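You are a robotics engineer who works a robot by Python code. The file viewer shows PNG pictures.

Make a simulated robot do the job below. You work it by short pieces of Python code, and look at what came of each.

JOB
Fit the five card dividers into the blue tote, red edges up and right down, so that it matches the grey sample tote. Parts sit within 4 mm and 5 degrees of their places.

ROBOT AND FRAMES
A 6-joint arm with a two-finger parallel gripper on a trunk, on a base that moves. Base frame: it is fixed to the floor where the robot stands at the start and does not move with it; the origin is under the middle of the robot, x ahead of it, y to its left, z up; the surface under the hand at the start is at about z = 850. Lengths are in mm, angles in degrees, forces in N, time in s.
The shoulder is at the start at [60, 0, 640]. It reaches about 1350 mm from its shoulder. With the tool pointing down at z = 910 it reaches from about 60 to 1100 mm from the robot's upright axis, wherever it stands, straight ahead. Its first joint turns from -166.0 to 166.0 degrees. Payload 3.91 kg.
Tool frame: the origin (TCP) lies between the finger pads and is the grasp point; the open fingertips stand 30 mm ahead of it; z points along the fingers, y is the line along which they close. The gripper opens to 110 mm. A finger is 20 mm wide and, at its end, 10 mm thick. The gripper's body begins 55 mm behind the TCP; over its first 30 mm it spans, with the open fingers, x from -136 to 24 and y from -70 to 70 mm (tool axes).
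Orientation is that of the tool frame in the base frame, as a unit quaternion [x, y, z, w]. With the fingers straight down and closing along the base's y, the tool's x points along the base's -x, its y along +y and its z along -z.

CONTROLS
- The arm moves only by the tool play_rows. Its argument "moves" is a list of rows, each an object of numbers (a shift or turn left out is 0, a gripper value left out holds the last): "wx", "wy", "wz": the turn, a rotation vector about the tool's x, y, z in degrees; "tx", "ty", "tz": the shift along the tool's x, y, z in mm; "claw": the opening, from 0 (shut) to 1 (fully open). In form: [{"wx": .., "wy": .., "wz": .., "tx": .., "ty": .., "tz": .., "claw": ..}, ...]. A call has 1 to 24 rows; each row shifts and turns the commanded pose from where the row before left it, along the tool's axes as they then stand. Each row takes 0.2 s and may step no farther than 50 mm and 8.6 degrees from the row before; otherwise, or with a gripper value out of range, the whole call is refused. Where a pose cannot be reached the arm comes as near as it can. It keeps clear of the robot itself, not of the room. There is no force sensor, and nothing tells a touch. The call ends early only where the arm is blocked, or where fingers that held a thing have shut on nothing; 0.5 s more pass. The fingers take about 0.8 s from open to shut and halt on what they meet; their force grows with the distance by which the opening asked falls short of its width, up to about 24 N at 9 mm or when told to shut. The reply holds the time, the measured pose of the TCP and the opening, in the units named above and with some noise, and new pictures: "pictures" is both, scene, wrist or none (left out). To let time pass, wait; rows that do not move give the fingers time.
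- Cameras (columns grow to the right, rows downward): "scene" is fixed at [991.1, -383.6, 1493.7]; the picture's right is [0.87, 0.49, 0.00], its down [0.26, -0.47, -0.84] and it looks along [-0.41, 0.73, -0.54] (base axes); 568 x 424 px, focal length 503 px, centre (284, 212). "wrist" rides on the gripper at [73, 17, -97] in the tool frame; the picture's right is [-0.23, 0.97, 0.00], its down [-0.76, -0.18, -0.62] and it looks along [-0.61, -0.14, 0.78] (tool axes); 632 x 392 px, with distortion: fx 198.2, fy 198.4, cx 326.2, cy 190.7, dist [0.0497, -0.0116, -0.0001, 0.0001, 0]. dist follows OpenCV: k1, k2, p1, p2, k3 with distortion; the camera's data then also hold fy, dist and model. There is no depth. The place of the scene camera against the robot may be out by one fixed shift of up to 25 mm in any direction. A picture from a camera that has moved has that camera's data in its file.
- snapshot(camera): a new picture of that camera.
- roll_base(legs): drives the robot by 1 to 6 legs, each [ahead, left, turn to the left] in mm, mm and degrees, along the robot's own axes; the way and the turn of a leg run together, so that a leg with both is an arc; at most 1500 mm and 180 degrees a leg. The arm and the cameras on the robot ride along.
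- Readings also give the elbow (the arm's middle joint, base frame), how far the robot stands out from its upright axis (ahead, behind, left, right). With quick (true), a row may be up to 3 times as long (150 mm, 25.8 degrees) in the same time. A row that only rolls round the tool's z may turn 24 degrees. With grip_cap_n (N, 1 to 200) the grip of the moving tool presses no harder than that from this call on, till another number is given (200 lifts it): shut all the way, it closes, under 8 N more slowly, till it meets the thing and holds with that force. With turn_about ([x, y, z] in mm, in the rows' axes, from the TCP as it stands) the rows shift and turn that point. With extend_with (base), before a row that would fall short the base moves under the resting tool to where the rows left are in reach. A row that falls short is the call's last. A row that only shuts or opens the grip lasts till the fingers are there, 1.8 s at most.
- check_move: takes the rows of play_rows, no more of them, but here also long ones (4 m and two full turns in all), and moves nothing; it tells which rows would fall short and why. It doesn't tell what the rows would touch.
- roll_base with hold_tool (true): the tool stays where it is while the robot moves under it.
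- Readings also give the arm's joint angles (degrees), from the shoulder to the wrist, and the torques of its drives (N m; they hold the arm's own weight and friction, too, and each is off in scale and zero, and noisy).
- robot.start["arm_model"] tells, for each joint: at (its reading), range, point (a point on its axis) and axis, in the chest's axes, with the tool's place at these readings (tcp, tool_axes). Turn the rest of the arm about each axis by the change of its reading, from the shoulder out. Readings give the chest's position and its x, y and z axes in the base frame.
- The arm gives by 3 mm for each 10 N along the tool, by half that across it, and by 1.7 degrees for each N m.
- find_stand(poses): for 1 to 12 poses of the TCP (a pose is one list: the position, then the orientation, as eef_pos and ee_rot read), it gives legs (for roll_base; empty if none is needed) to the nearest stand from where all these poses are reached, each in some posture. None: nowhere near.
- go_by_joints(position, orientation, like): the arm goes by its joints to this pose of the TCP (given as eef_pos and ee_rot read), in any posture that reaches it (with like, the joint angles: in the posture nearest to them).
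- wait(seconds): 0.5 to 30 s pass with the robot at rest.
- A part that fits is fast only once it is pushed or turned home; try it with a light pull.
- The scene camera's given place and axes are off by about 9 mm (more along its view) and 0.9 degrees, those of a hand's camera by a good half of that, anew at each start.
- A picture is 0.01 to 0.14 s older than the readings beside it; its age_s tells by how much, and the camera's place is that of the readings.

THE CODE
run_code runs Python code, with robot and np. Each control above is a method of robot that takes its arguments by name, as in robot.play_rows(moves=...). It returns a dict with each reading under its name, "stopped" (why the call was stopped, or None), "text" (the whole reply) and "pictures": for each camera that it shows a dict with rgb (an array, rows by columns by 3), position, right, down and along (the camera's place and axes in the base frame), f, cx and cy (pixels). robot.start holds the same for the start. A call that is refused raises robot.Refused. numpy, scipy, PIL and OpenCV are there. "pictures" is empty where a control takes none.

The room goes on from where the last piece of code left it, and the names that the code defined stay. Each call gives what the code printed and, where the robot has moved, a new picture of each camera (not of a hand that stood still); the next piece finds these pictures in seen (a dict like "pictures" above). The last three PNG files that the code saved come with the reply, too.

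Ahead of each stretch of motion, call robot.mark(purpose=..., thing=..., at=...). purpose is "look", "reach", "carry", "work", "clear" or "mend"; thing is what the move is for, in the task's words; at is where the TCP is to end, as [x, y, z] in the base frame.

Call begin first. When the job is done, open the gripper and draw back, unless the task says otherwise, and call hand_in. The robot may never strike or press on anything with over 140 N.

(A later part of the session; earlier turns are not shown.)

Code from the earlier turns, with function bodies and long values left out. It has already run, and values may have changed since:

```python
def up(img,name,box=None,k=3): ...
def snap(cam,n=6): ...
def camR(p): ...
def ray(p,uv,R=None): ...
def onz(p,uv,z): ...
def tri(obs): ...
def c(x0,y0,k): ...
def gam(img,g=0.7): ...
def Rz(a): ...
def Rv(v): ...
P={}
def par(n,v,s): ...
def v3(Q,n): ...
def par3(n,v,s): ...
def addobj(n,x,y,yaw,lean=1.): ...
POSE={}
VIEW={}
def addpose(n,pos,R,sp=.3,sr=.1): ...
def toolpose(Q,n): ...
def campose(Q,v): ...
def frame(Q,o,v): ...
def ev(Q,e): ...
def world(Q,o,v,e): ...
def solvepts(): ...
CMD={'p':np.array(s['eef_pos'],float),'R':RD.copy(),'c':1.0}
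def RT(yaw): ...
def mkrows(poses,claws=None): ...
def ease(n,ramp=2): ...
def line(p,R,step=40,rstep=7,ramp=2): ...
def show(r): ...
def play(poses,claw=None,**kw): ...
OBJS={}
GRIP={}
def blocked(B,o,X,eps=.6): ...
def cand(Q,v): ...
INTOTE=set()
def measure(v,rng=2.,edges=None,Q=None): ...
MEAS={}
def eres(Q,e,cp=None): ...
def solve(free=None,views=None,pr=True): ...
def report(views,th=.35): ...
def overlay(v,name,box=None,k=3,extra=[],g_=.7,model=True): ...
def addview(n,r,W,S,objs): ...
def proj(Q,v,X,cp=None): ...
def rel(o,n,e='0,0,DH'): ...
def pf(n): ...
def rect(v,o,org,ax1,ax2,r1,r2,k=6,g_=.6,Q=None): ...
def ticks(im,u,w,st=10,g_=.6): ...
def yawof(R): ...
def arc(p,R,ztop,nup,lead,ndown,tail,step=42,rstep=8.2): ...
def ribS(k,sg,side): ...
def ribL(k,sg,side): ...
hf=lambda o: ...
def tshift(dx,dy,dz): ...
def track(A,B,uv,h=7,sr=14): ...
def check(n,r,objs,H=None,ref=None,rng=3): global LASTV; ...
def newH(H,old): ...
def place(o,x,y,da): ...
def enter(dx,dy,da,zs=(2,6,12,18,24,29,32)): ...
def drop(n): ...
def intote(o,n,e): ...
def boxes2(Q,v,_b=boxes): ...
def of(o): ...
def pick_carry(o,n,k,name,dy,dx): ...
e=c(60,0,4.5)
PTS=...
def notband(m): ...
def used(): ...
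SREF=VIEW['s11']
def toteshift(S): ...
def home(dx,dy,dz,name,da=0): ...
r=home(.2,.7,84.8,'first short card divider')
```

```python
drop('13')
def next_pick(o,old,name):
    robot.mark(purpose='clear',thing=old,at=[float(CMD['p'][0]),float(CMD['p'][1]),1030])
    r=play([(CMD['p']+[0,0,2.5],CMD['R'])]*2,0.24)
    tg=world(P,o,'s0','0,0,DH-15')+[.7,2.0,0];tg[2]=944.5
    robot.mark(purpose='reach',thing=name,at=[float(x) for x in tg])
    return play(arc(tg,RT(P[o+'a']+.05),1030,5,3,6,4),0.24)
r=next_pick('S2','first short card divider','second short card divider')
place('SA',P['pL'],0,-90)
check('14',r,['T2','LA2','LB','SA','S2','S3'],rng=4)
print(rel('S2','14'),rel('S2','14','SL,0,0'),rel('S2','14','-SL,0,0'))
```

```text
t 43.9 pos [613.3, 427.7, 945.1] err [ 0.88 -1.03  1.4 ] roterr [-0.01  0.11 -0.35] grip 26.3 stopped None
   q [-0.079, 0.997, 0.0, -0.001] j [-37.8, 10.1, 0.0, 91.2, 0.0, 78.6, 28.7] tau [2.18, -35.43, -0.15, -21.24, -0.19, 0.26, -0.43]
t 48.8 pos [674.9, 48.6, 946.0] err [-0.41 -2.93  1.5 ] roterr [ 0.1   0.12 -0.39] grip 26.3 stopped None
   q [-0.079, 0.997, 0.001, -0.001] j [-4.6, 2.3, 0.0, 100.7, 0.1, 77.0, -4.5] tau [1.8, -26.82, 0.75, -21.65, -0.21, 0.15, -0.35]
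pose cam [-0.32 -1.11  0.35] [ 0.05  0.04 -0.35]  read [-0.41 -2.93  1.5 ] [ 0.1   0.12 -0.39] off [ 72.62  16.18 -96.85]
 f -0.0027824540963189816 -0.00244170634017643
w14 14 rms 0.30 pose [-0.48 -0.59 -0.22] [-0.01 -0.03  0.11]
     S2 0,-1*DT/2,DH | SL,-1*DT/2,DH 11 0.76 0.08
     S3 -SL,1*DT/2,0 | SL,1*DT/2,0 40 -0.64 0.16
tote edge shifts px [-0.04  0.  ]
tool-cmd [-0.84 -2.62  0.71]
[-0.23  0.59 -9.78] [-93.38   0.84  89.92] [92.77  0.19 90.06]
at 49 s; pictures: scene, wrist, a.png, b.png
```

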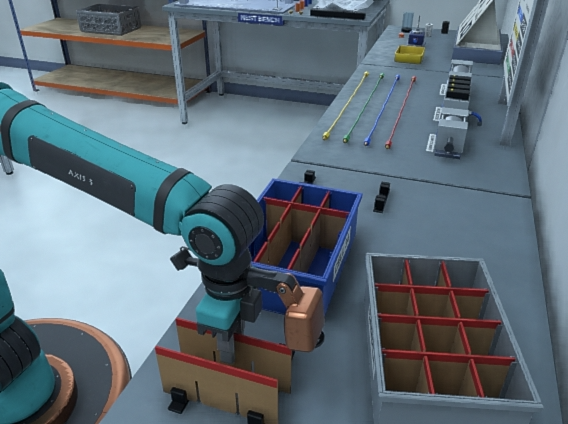

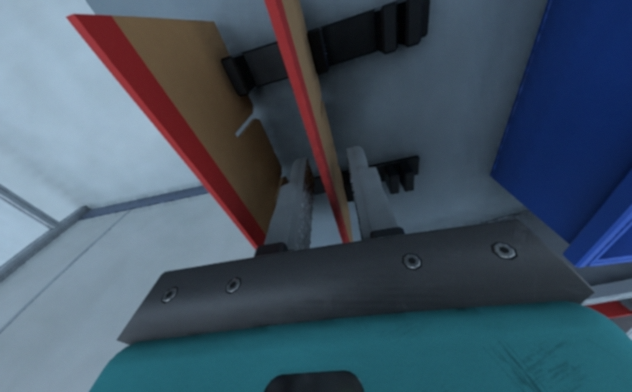

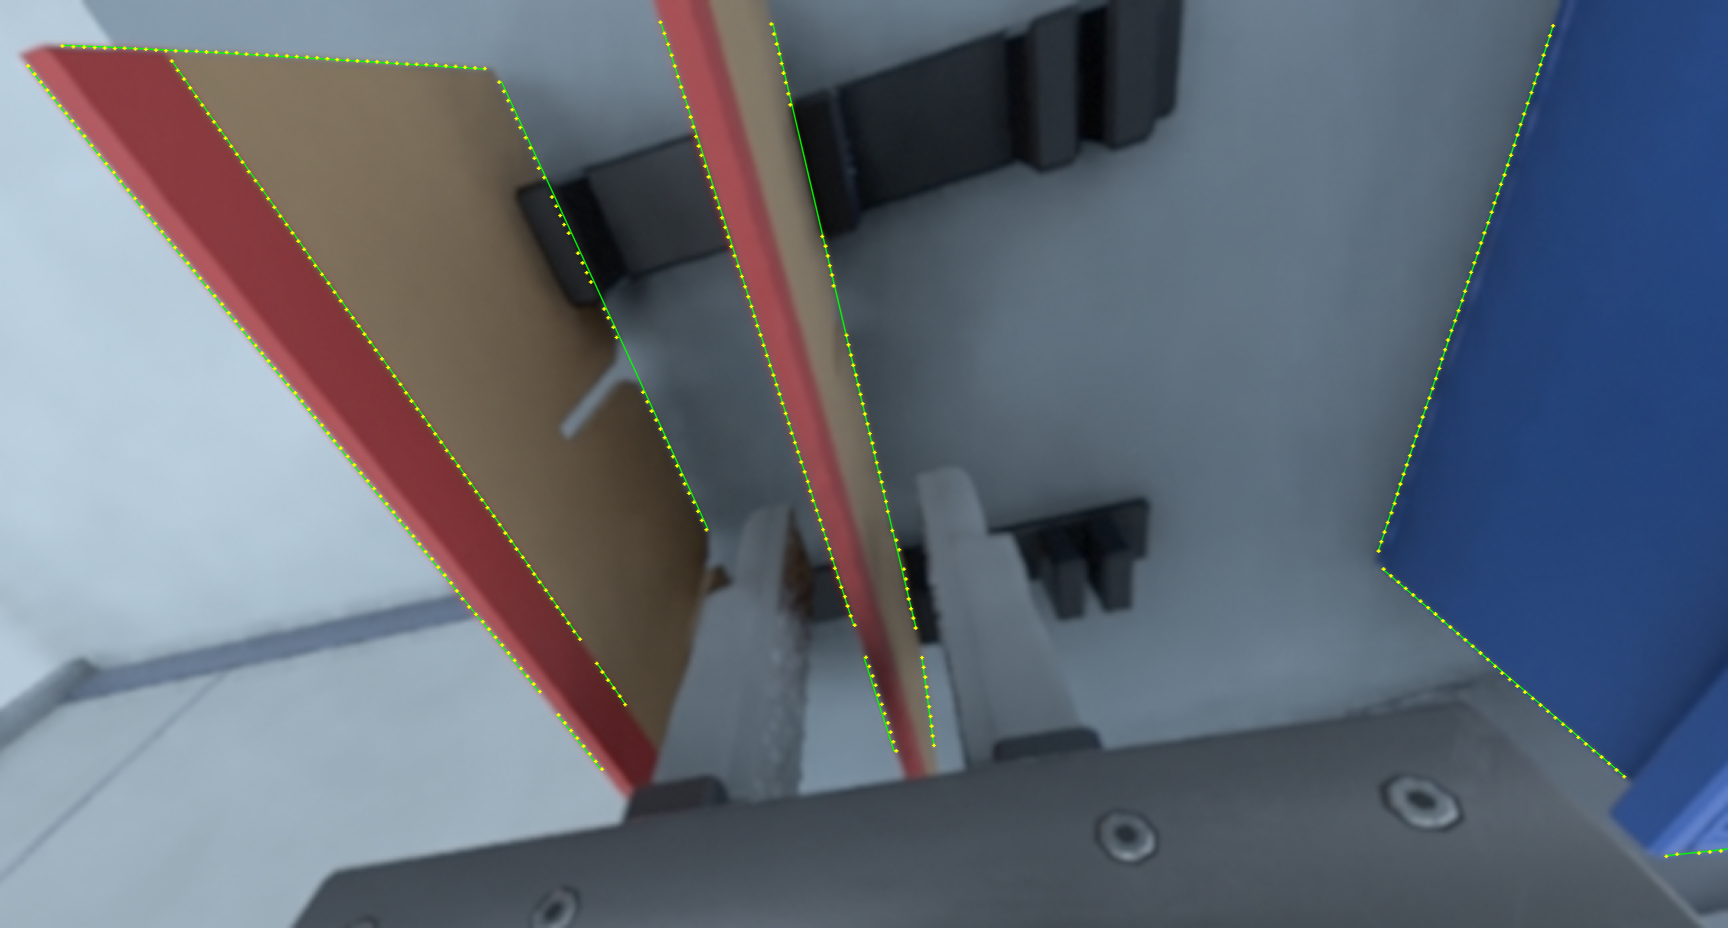

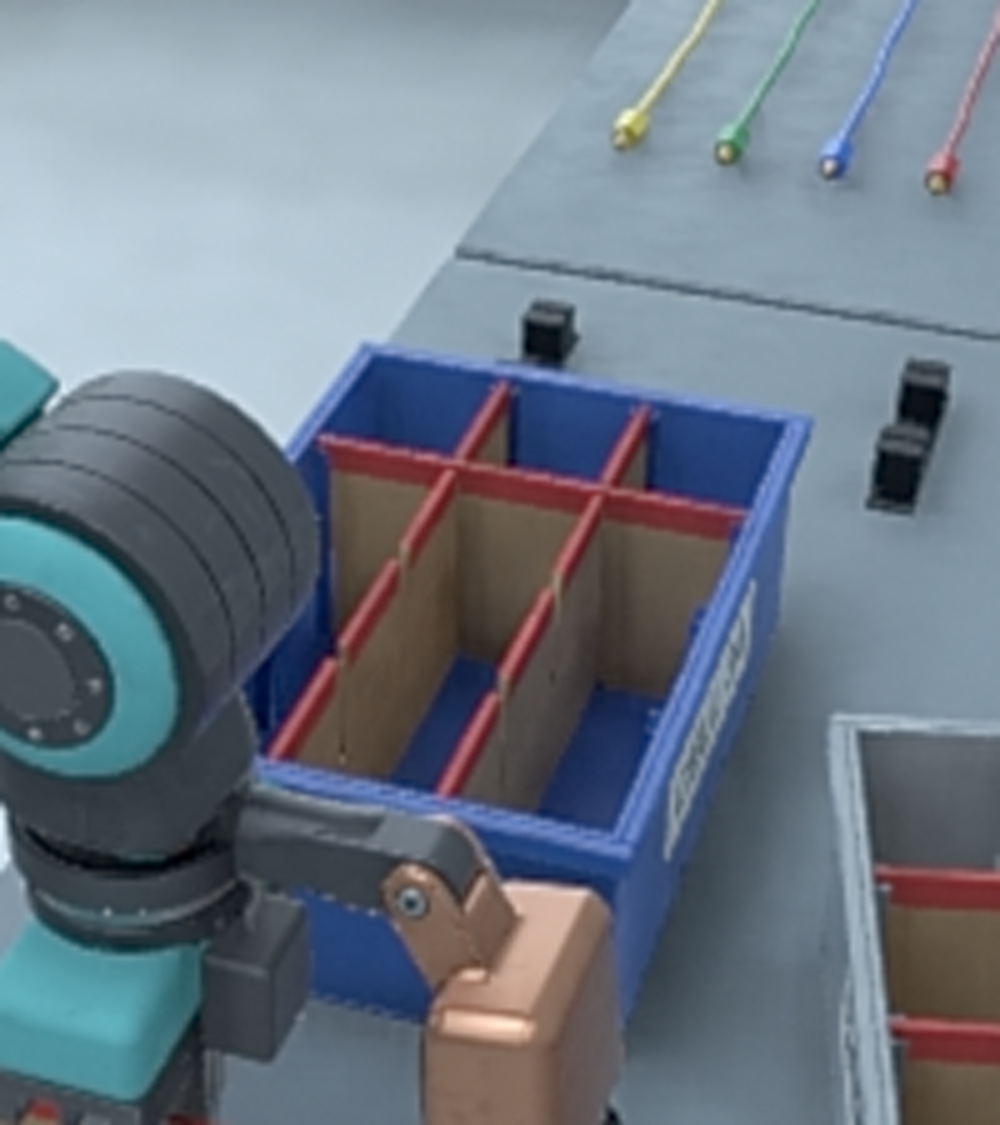

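```python
r=pick_carry('S2','14',0,'second short card divider',0.5,-0.23)
check('15',r,['T2','LA2','LB','SA','HS2','S3'],'HS2')
```

```text
t 49.5 pos [675.0, 50.2, 944.9] err [-0.23 -1.83  0.4 ] roterr [ 0.1   0.24 -0.39] grip 2.5 stopped None
   q [-0.079, 0.997, 0.001, -0.002] j [-4.7, 2.3, 0.0, 100.7, 0.1, 77.0, -4.5] tau [2.31, -27.17, 0.35, -21.64, -0.12, 0.19, -0.4]
t 53.5 pos [624.7, 356.2, 1058.1] err [ 0.5  -1.24  2.1 ] roterr [-0.02  0.23 -0.48] grip 2.5 stopped None
   q [-0.079, 0.997, 0.0, -0.002] j [-32.3, 6.8, 0.0, 83.6, 0.1, 89.5, 23.2] tau [2.62, -32.63, 0.57, -21.63, -0.27, 0.31, -0.45]
pose cam [-0.06  0.7   1.25] [ 0.05  0.19 -0.36]  read [ 0.5  -1.24  2.1 ] [-0.02  0.23 -0.48] off [ 73.25  16.4  -97.15]
HS2t0 -0.48±0.24; HS2t1 0.01±0.07; HS2t2 -9.45±0.20; HS2r0 -0.07±0.08; HS2r1 0.07±0.17; HS2r2 -0.03±0.07 f -0.0027824540963189816 -0.00244170634017643
w15 31 rms 0.35 pose [-0.35 -0.75 -0.51] [ 0.01 -0.14  0.  ]
     LA2 -pL+gp,-1*DT/2,DH | -gp,-1*DT/2,DH 13 0.35 0.08
     LA2 gp,-1*DT/2,DH | pL-gp,-1*DT/2,DH 21 0.71 0.07
     LA2 pL+gp,-1*DT/2,DH | LL,-1*DT/2,DH 28 0.91 0.13
     LB -LL,-1*DT/2,DH | -pL-gp,-1*DT/2,DH 15 -0.61 0.08
     LB -pL+gp,-1*DT/2,DH | -gp,-1*DT/2,DH 7 -0.40 0.00
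     SA -SL,1*DT/2,DH | 0,1*DT/2,DH 28 0.53 0.11
     SA 0,1*DT/2,DH | SL,1*DT/2,DH 20 0.86 0.14
     S3 -SL,-1*DT/2,DH | 0,-1*DT/2,DH 8 0.51 0.00
     S3 0,-1*DT/2,DH | SL,-1*DT/2,DH 23 0.52 0.06
s15 7 rms 0.19 pose [-0.35 -0.75 -0.51] [ 0.01 -0.14  0.  ]
tote edge shifts px [ 0.01 -0.01  0.01  0.02  0.01  0.  ]
[  0.03 -93.66 117.35] [  1.13  92.49 117.77] [ -0.16 -93.89 217.12] [  0.93  92.26 217.54]
tool-cmd [-0.13 -1.02  1.17]
at 54 s; pictures: scene, wrist, a.png, b.png
```

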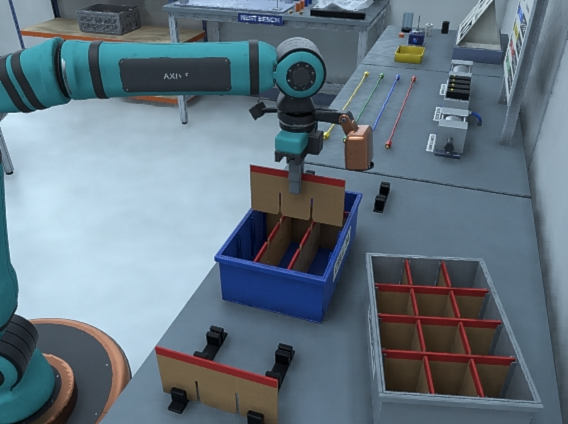

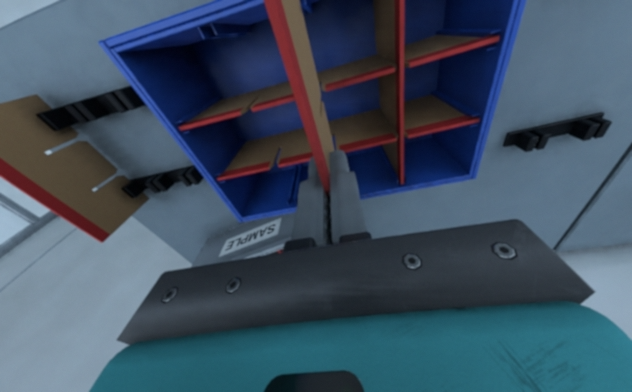

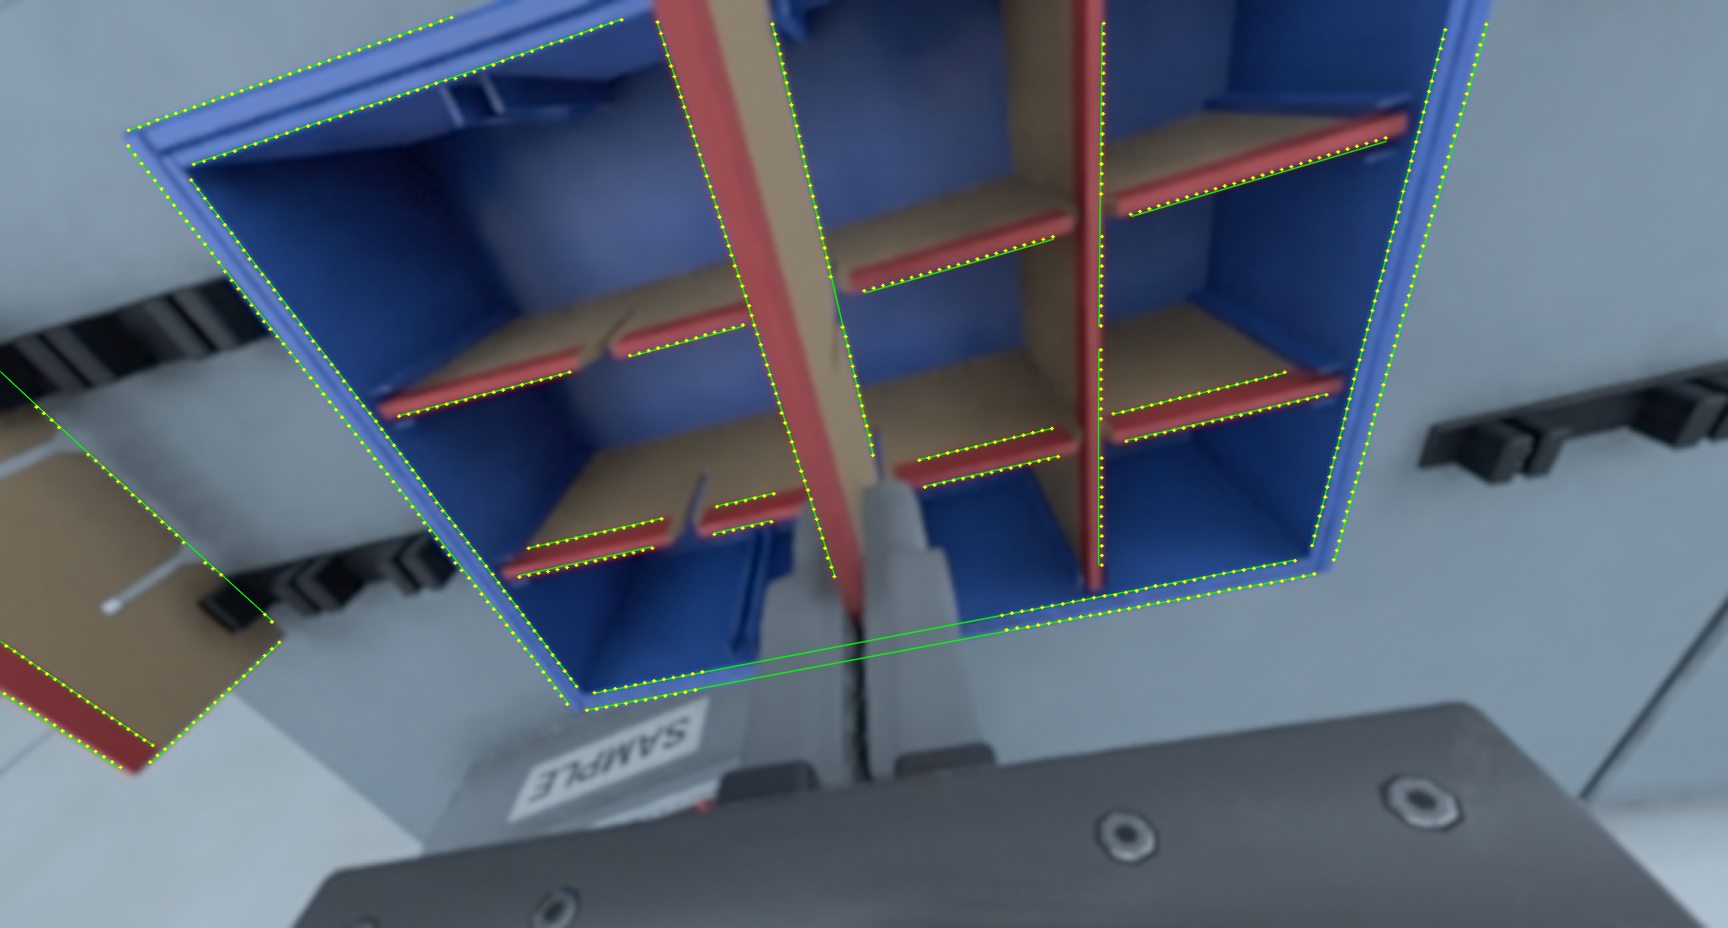

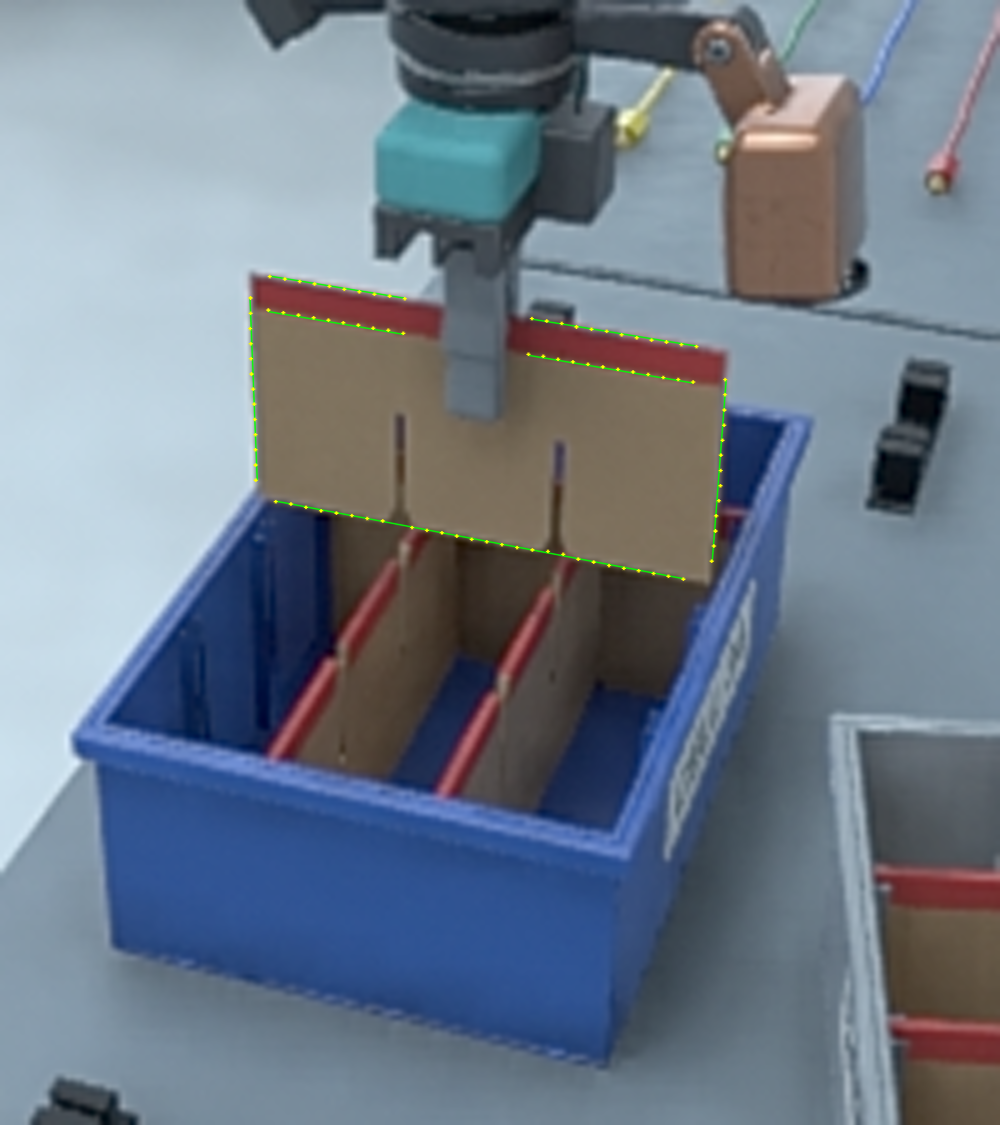

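```python
r=enter(-.3,.8,.3,(2,6,11,16,21,26,30))
newH('HS2b','HS2')
check('16',r,['T2','LA2','LB','SA','HS2b','S3'],'HS2b')
```

```text
t 55.3 pos [624.6, 355.8, 1027.4] err [ 1.14 -1.21  1.4 ] roterr [-0.02  0.23 -0.2 ] grip 2.5 stopped None
   q [-0.084, 0.996, 0.0, -0.002] j [-32.3, 6.6, 0.0, 87.1, 0.1, 86.4, 22.7] tau [1.66, -31.94, 0.5, -21.33, -0.3, 0.13, -0.45]
pose cam [0.04 0.28 0.69] [-0.04  0.17 -0.25]  read [ 1.14 -1.21  1.4 ] [-0.02  0.23 -0.2 ] off [ 73.84  16.06 -97.28]
HS2bt0 -0.26±0.26; HS2bt1 0.05±0.08; HS2bt2 -9.94±0.22; HS2br0 -0.08±0.06; HS2br1 -0.20±0.20; HS2br2 -0.02±0.07 f -0.0027824540963189816 -0.00244170634017643
w16 31 rms 0.39 pose [-0.52 -1.61 -0.06] [ 0.02  0.02 -0.05]
     T2 1*RL,-RW,TH | 1*RL,RW,TH 62 0.53 0.09
     LA2 -pL+gp,-1*DT/2,DH | -gp,-1*DT/2,DH 16 0.50 0.13
     LA2 gp,-1*DT/2,DH | pL-gp,-1*DT/2,DH 25 0.71 0.08
     LA2 pL+gp,-1*DT/2,DH | LL,-1*DT/2,DH 34 0.91 0.12
     LB -LL,-1*DT/2,DH | -pL-gp,-1*DT/2,DH 17 -0.49 0.07
     LB -pL+gp,-1*DT/2,DH | -gp,-1*DT/2,DH 3 -0.50 0.00
     LB pL+gp,-1*DT/2,DH | LL,-1*DT/2,DH 25 -0.35 0.08
     SA -SL,1*DT/2,DH | 0,1*DT/2,DH 31 0.59 0.11
     SA -SL,-1*DT/2,DH-RB | 0,-1*DT/2,DH-RB 29 0.41 0.10
     SA 0,1*DT/2,DH | SL,1*DT/2,DH 22 0.70 0.19
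     SA 0,-1*DT/2,DH-RB | SL,-1*DT/2,DH-RB 16 0.47 0.23
     S3 0,-1*DT/2,DH | SL,-1*DT/2,DH 25 0.65 0.07
     S3 1*SL,1*DT/2,0 | 1*SL,1*DT/2,DH 23 -0.45 0.08
s16 7 rms 0.25 pose [-0.52 -1.61 -0.06] [ 0.02  0.02 -0.05]
tote edge shifts px [ 0.01 -0.01  0.01  0.03  0.01  0.  ]
[ -0.6  -92.86  87.85] [-0.92 93.3  87.88] [ -0.79 -92.87 187.63] [ -1.11  93.28 187.66]
tool-cmd [ 0.07 -2.08  0.98]
at 55 s; pictures: scene, wrist, a.png, b.png
```

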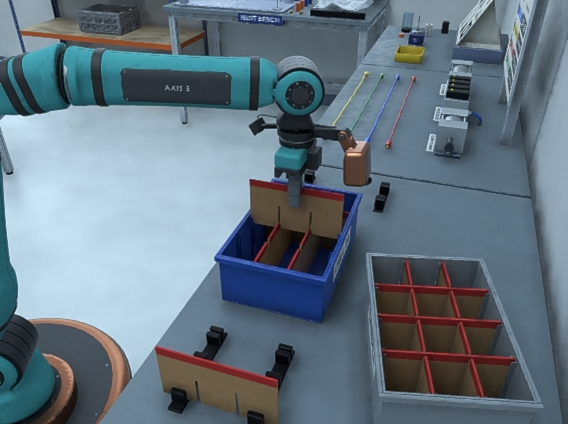

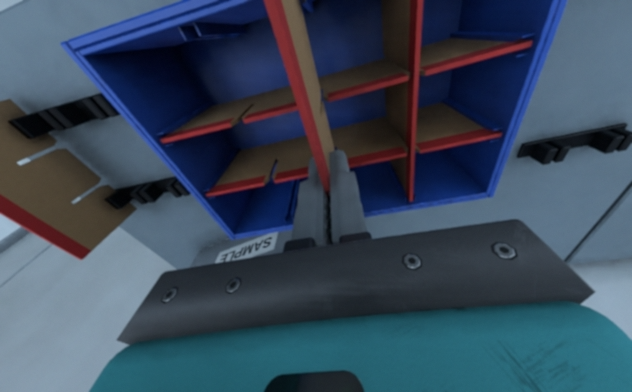

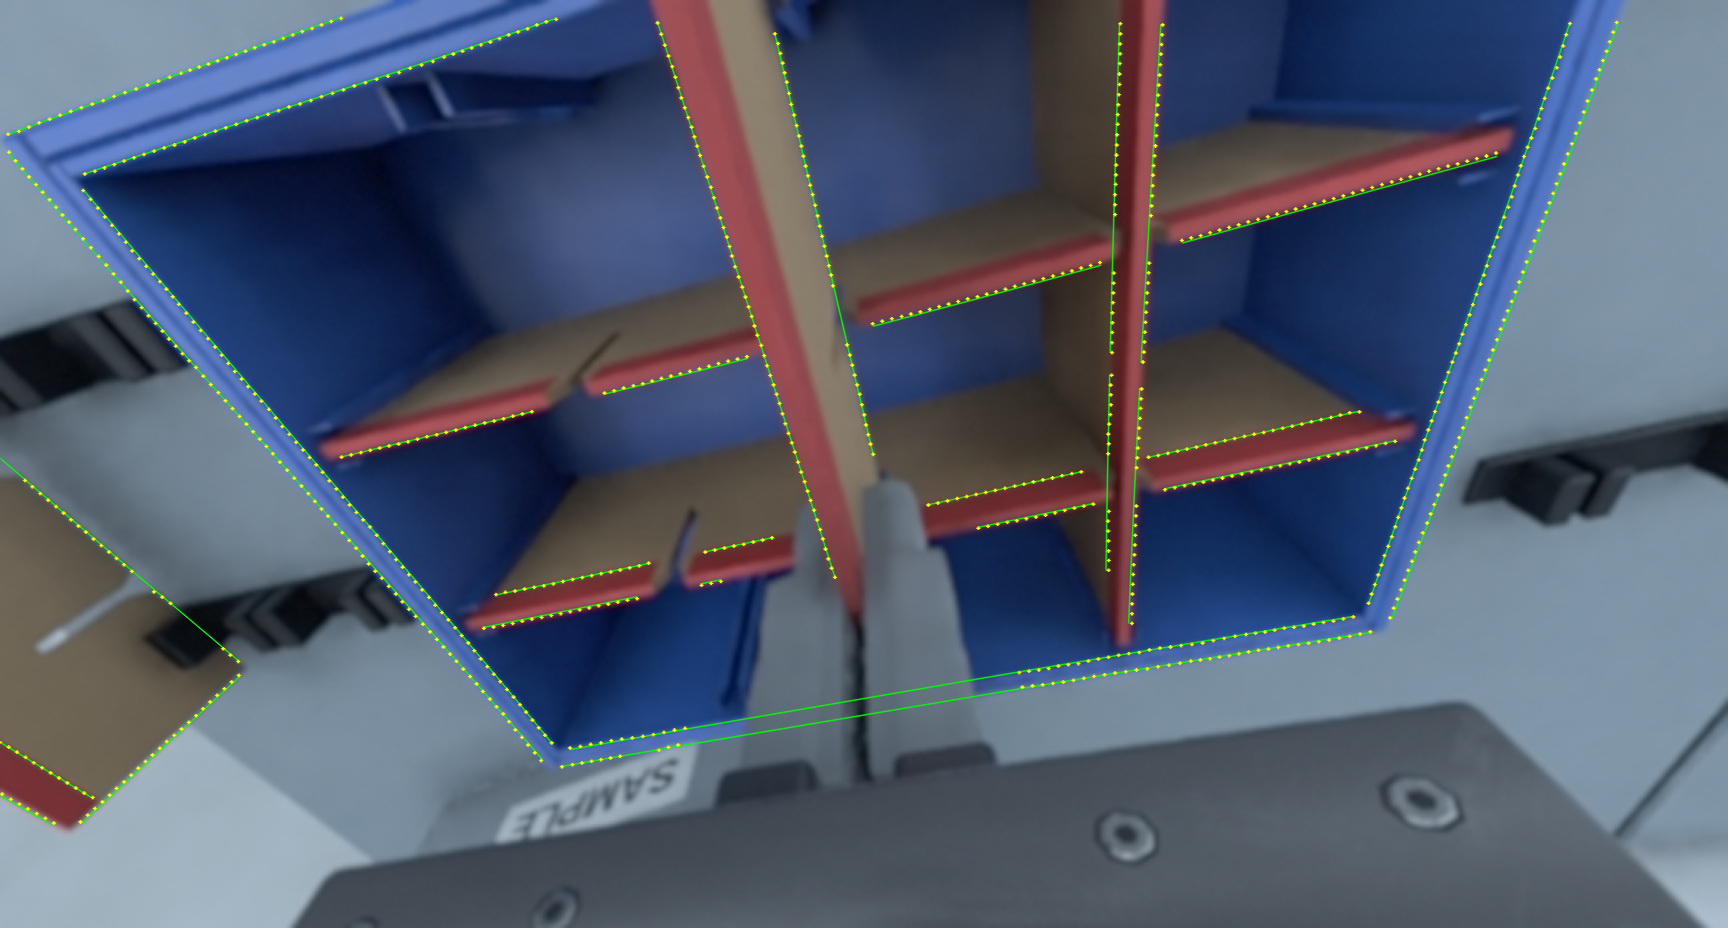

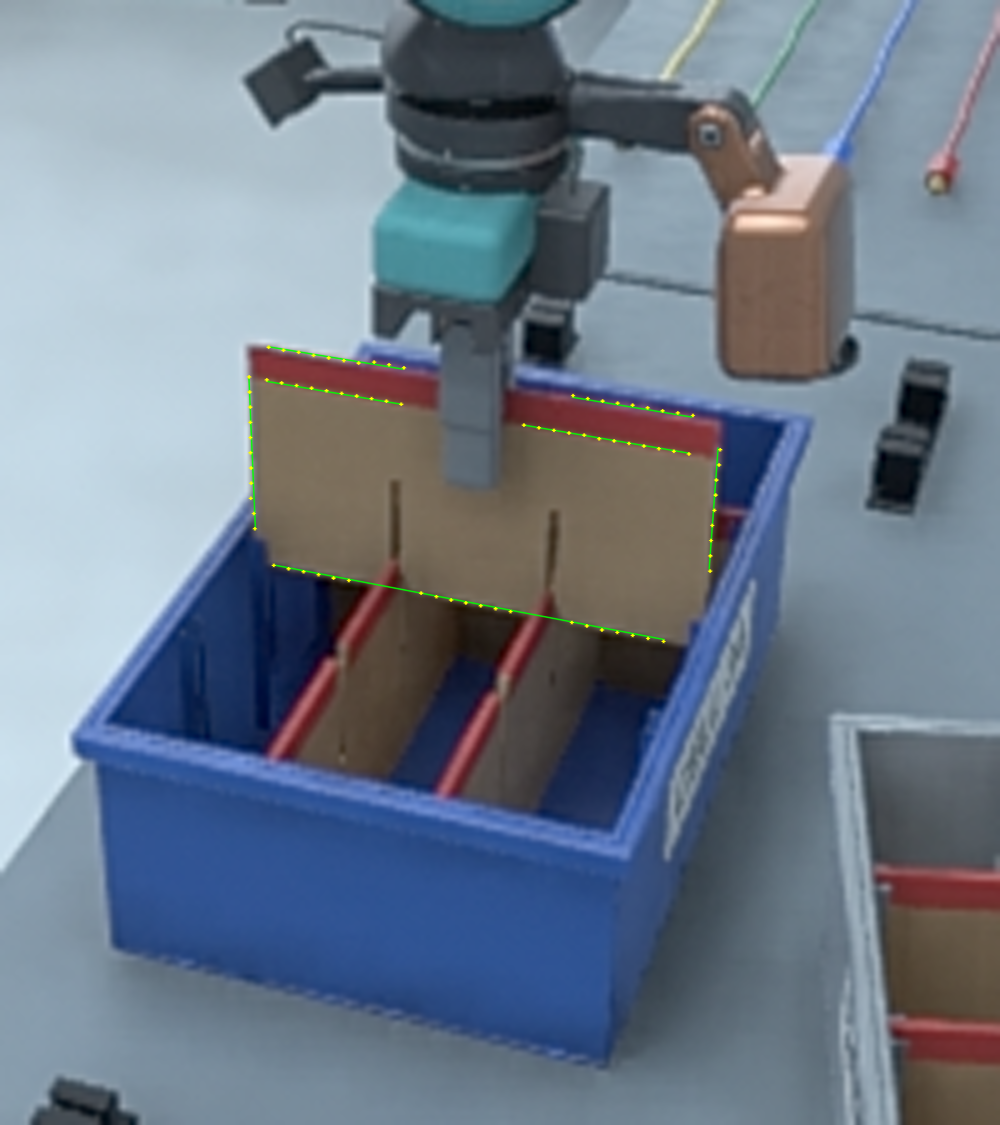

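```python
r=home(.7,0,85.8,'second short card divider')
newH('HS2c','HS2');INTOTE.add('HS2c')
check('17',r,['T2','LA2','LB','SA','HS2c','S3'],'HS2c')
```

```text
t 58.0 pos [622.3, 355.9, 942.1] err [-1.04 -1.8   1.9 ] roterr [ 0.09  0.24 -0.32] grip 2.5 stopped None
   q [-0.083, 0.997, 0.001, -0.002] j [-32.3, 7.0, 0.0, 95.4, 0.2, 77.6, 22.7] tau [2.18, -28.96, 0.43, -19.88, -0.33, 0.01, -0.39]
pose cam [-1.29 -1.38  2.71] [ 0.04  0.07 -0.19]  read [-1.04 -1.8   1.9 ] [ 0.09  0.24 -0.32] off [ 73.17  14.85 -98.8 ]
HS2ct0 -0.47±3.00; HS2ct1 0.12±0.12; HS2ct2 -10.87±0.31; HS2cr0 -0.06±0.10; HS2cr1 0.07±0.25; HS2cr2 0.12±0.12 f -0.0027824540963189816 -0.00244170634017643
w17 19 rms 0.25 pose [ 1.25 -0.66  0.51] [ 0.22 -0.11 -0.04]
     LB -LL,1*DT/2,DH-RB | -pL-gp,1*DT/2,DH-RB 23 0.45 0.10
     LB -pL+gp,1*DT/2,DH-RB | -gp,1*DT/2,DH-RB 6 0.37 0.05
     SA -SL,-1*DT/2,DH-RB | 0,-1*DT/2,DH-RB 39 -0.33 0.22
     SA 0,1*DT/2,DH | SL,1*DT/2,DH 12 0.36 0.07
     S3 0,1*DT/2,DH-RB | SL,1*DT/2,DH-RB 5 0.79 0.04
s17 4 rms 0.21 pose [ 1.25 -0.66  0.51] [ 0.22 -0.11 -0.04]
tote edge shifts px [0.03 0.1  0.13 0.11 0.12]
[  0.09 -92.97   4.72] [ 0.32 93.19  4.94] [ -0.51 -93.08 104.49] [ -0.29  93.07 104.71]
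tool-cmd [ 0.09 -2.25  2.81]
at 58 s; pictures: scene, wrist, a.png, b.png
```

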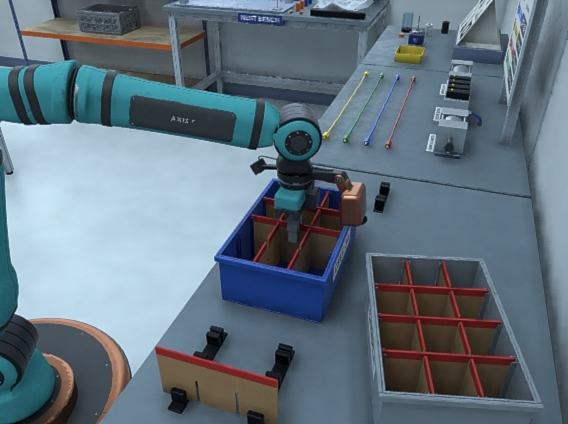

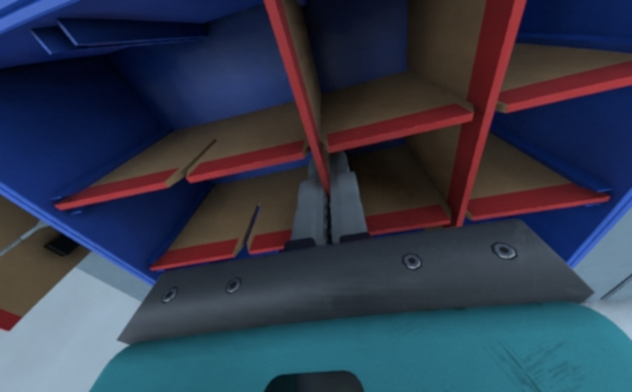

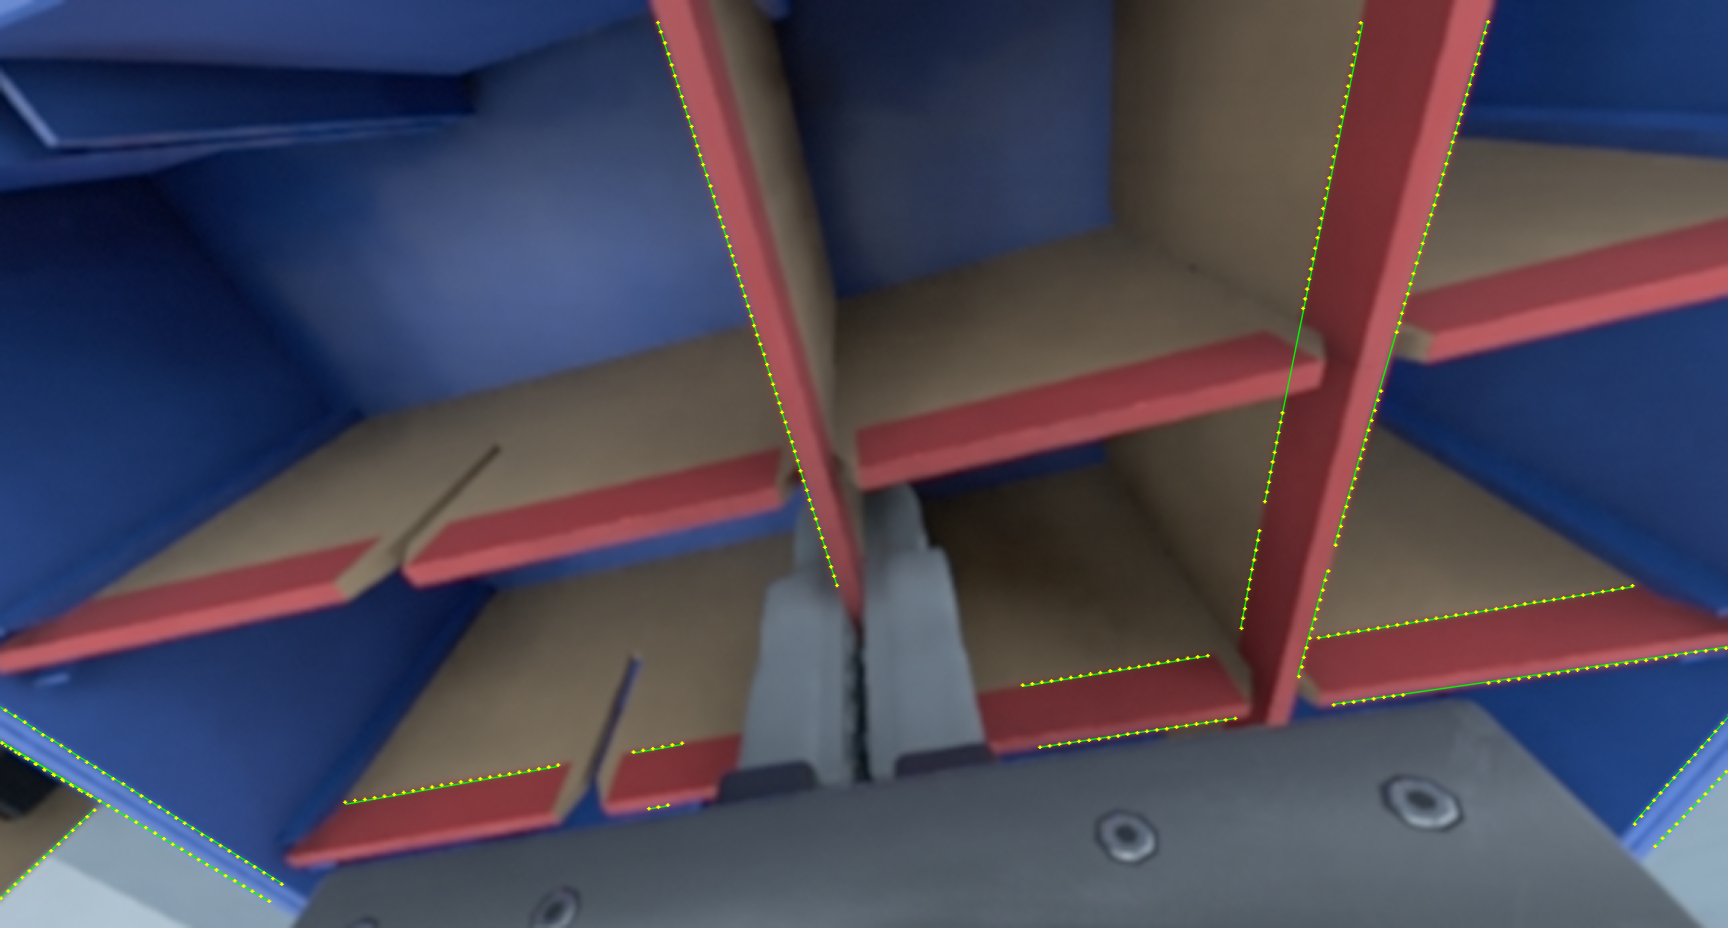

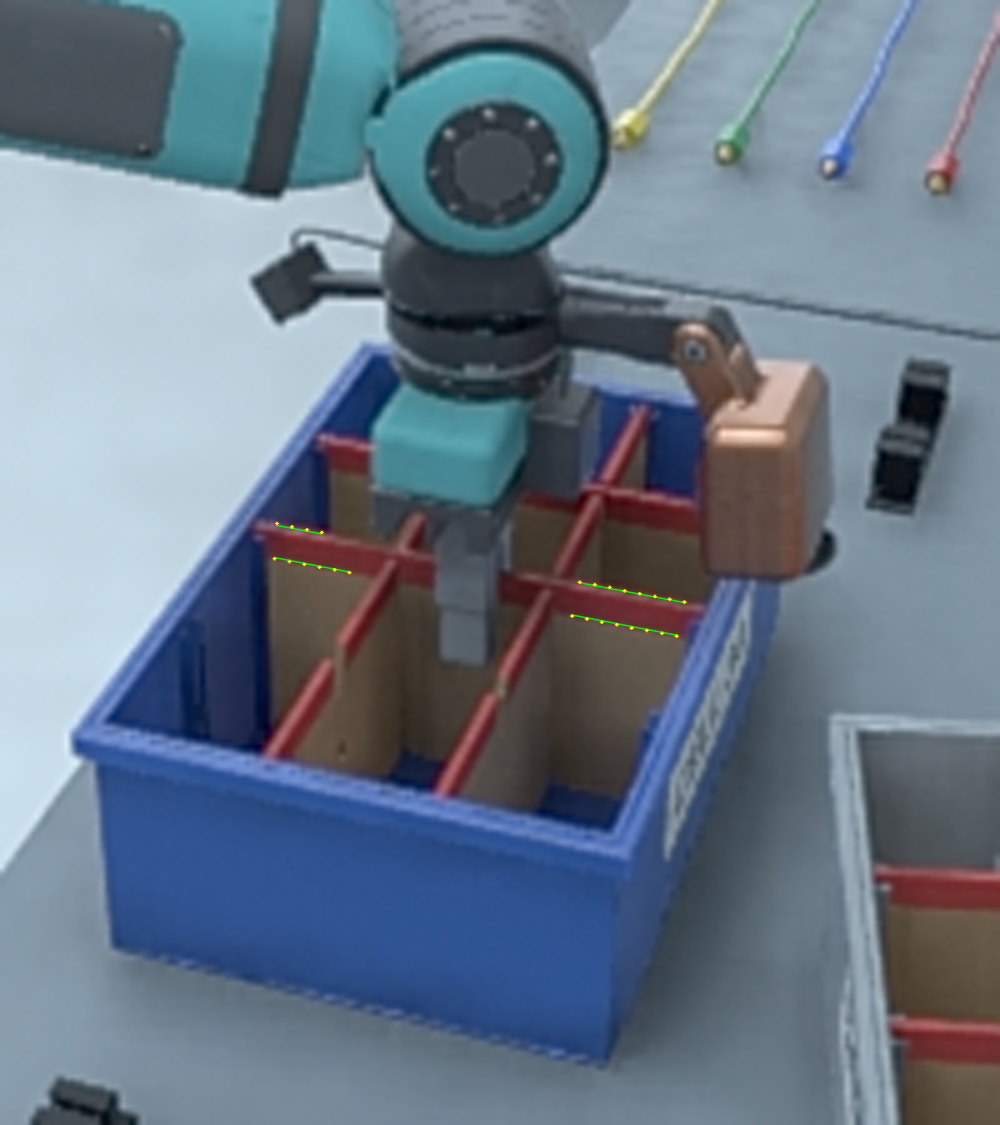

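```python
drop('17')
r=next_pick('S3','second short card divider','third short card divider')
place('SB',0,0,-90)
check('18',r,['T2','LA2','LB','SA','SB','S3'],rng=4)
print(rel('S3','18'),rel('S3','18','SL,0,0'),rel('S3','18','-SL,0,0'))
```

```text
t 58.7 pos [622.4, 356.3, 942.5] err [-0.94 -1.4  -0.2 ] roterr [ 0.09  0.24 -0.2 ] grip 26.6 stopped None
   q [-0.084, 0.996, 0.001, -0.002] j [-32.4, 7.0, 0.0, 95.2, 0.2, 77.7, 22.8] tau [1.74, -32.79, 0.12, -21.37, -0.28, 0.17, -0.34]
t 63.6 pos [682.5, -7.7, 946.5] err [-2.65 -0.25  2.  ] roterr [-0.01  0.11 -0.  ] grip 26.6 stopped None
   q [-0.083, 0.997, 0.0, -0.001] j [0.8, 2.9, 0.0, 100.0, 0.0, 77.0, -10.3] tau [1.49, -28.01, -0.16, -21.42, -0.24, 0.26, -0.38]
pose cam [-1.03  0.38  0.33] [ 0.04 -0.03 -0.01]  read [-2.65 -0.25  2.  ] [-0.01  0.11 -0.  ] off [ 71.3   14.76 -96.33]
 f -0.0027824540963189816 -0.00244170634017643
w18 6 rms 0.24 pose [-0.2  -1.42 -0.97] [ 0.07 -0.04  0.06]
     S3 0,-1*DT/2,DH | SL,-1*DT/2,DH 11 0.53 0.07
tote edge shifts px [0.14 0.16]
tool-cmd [-2.04 -1.36  0.2 ]
[ -1.21  -0.86 -10.29] [-94.27  -1.04  89.5 ] [91.88 -0.71 89.47]
at 64 s; pictures: scene, wrist, a.png, b.png
```

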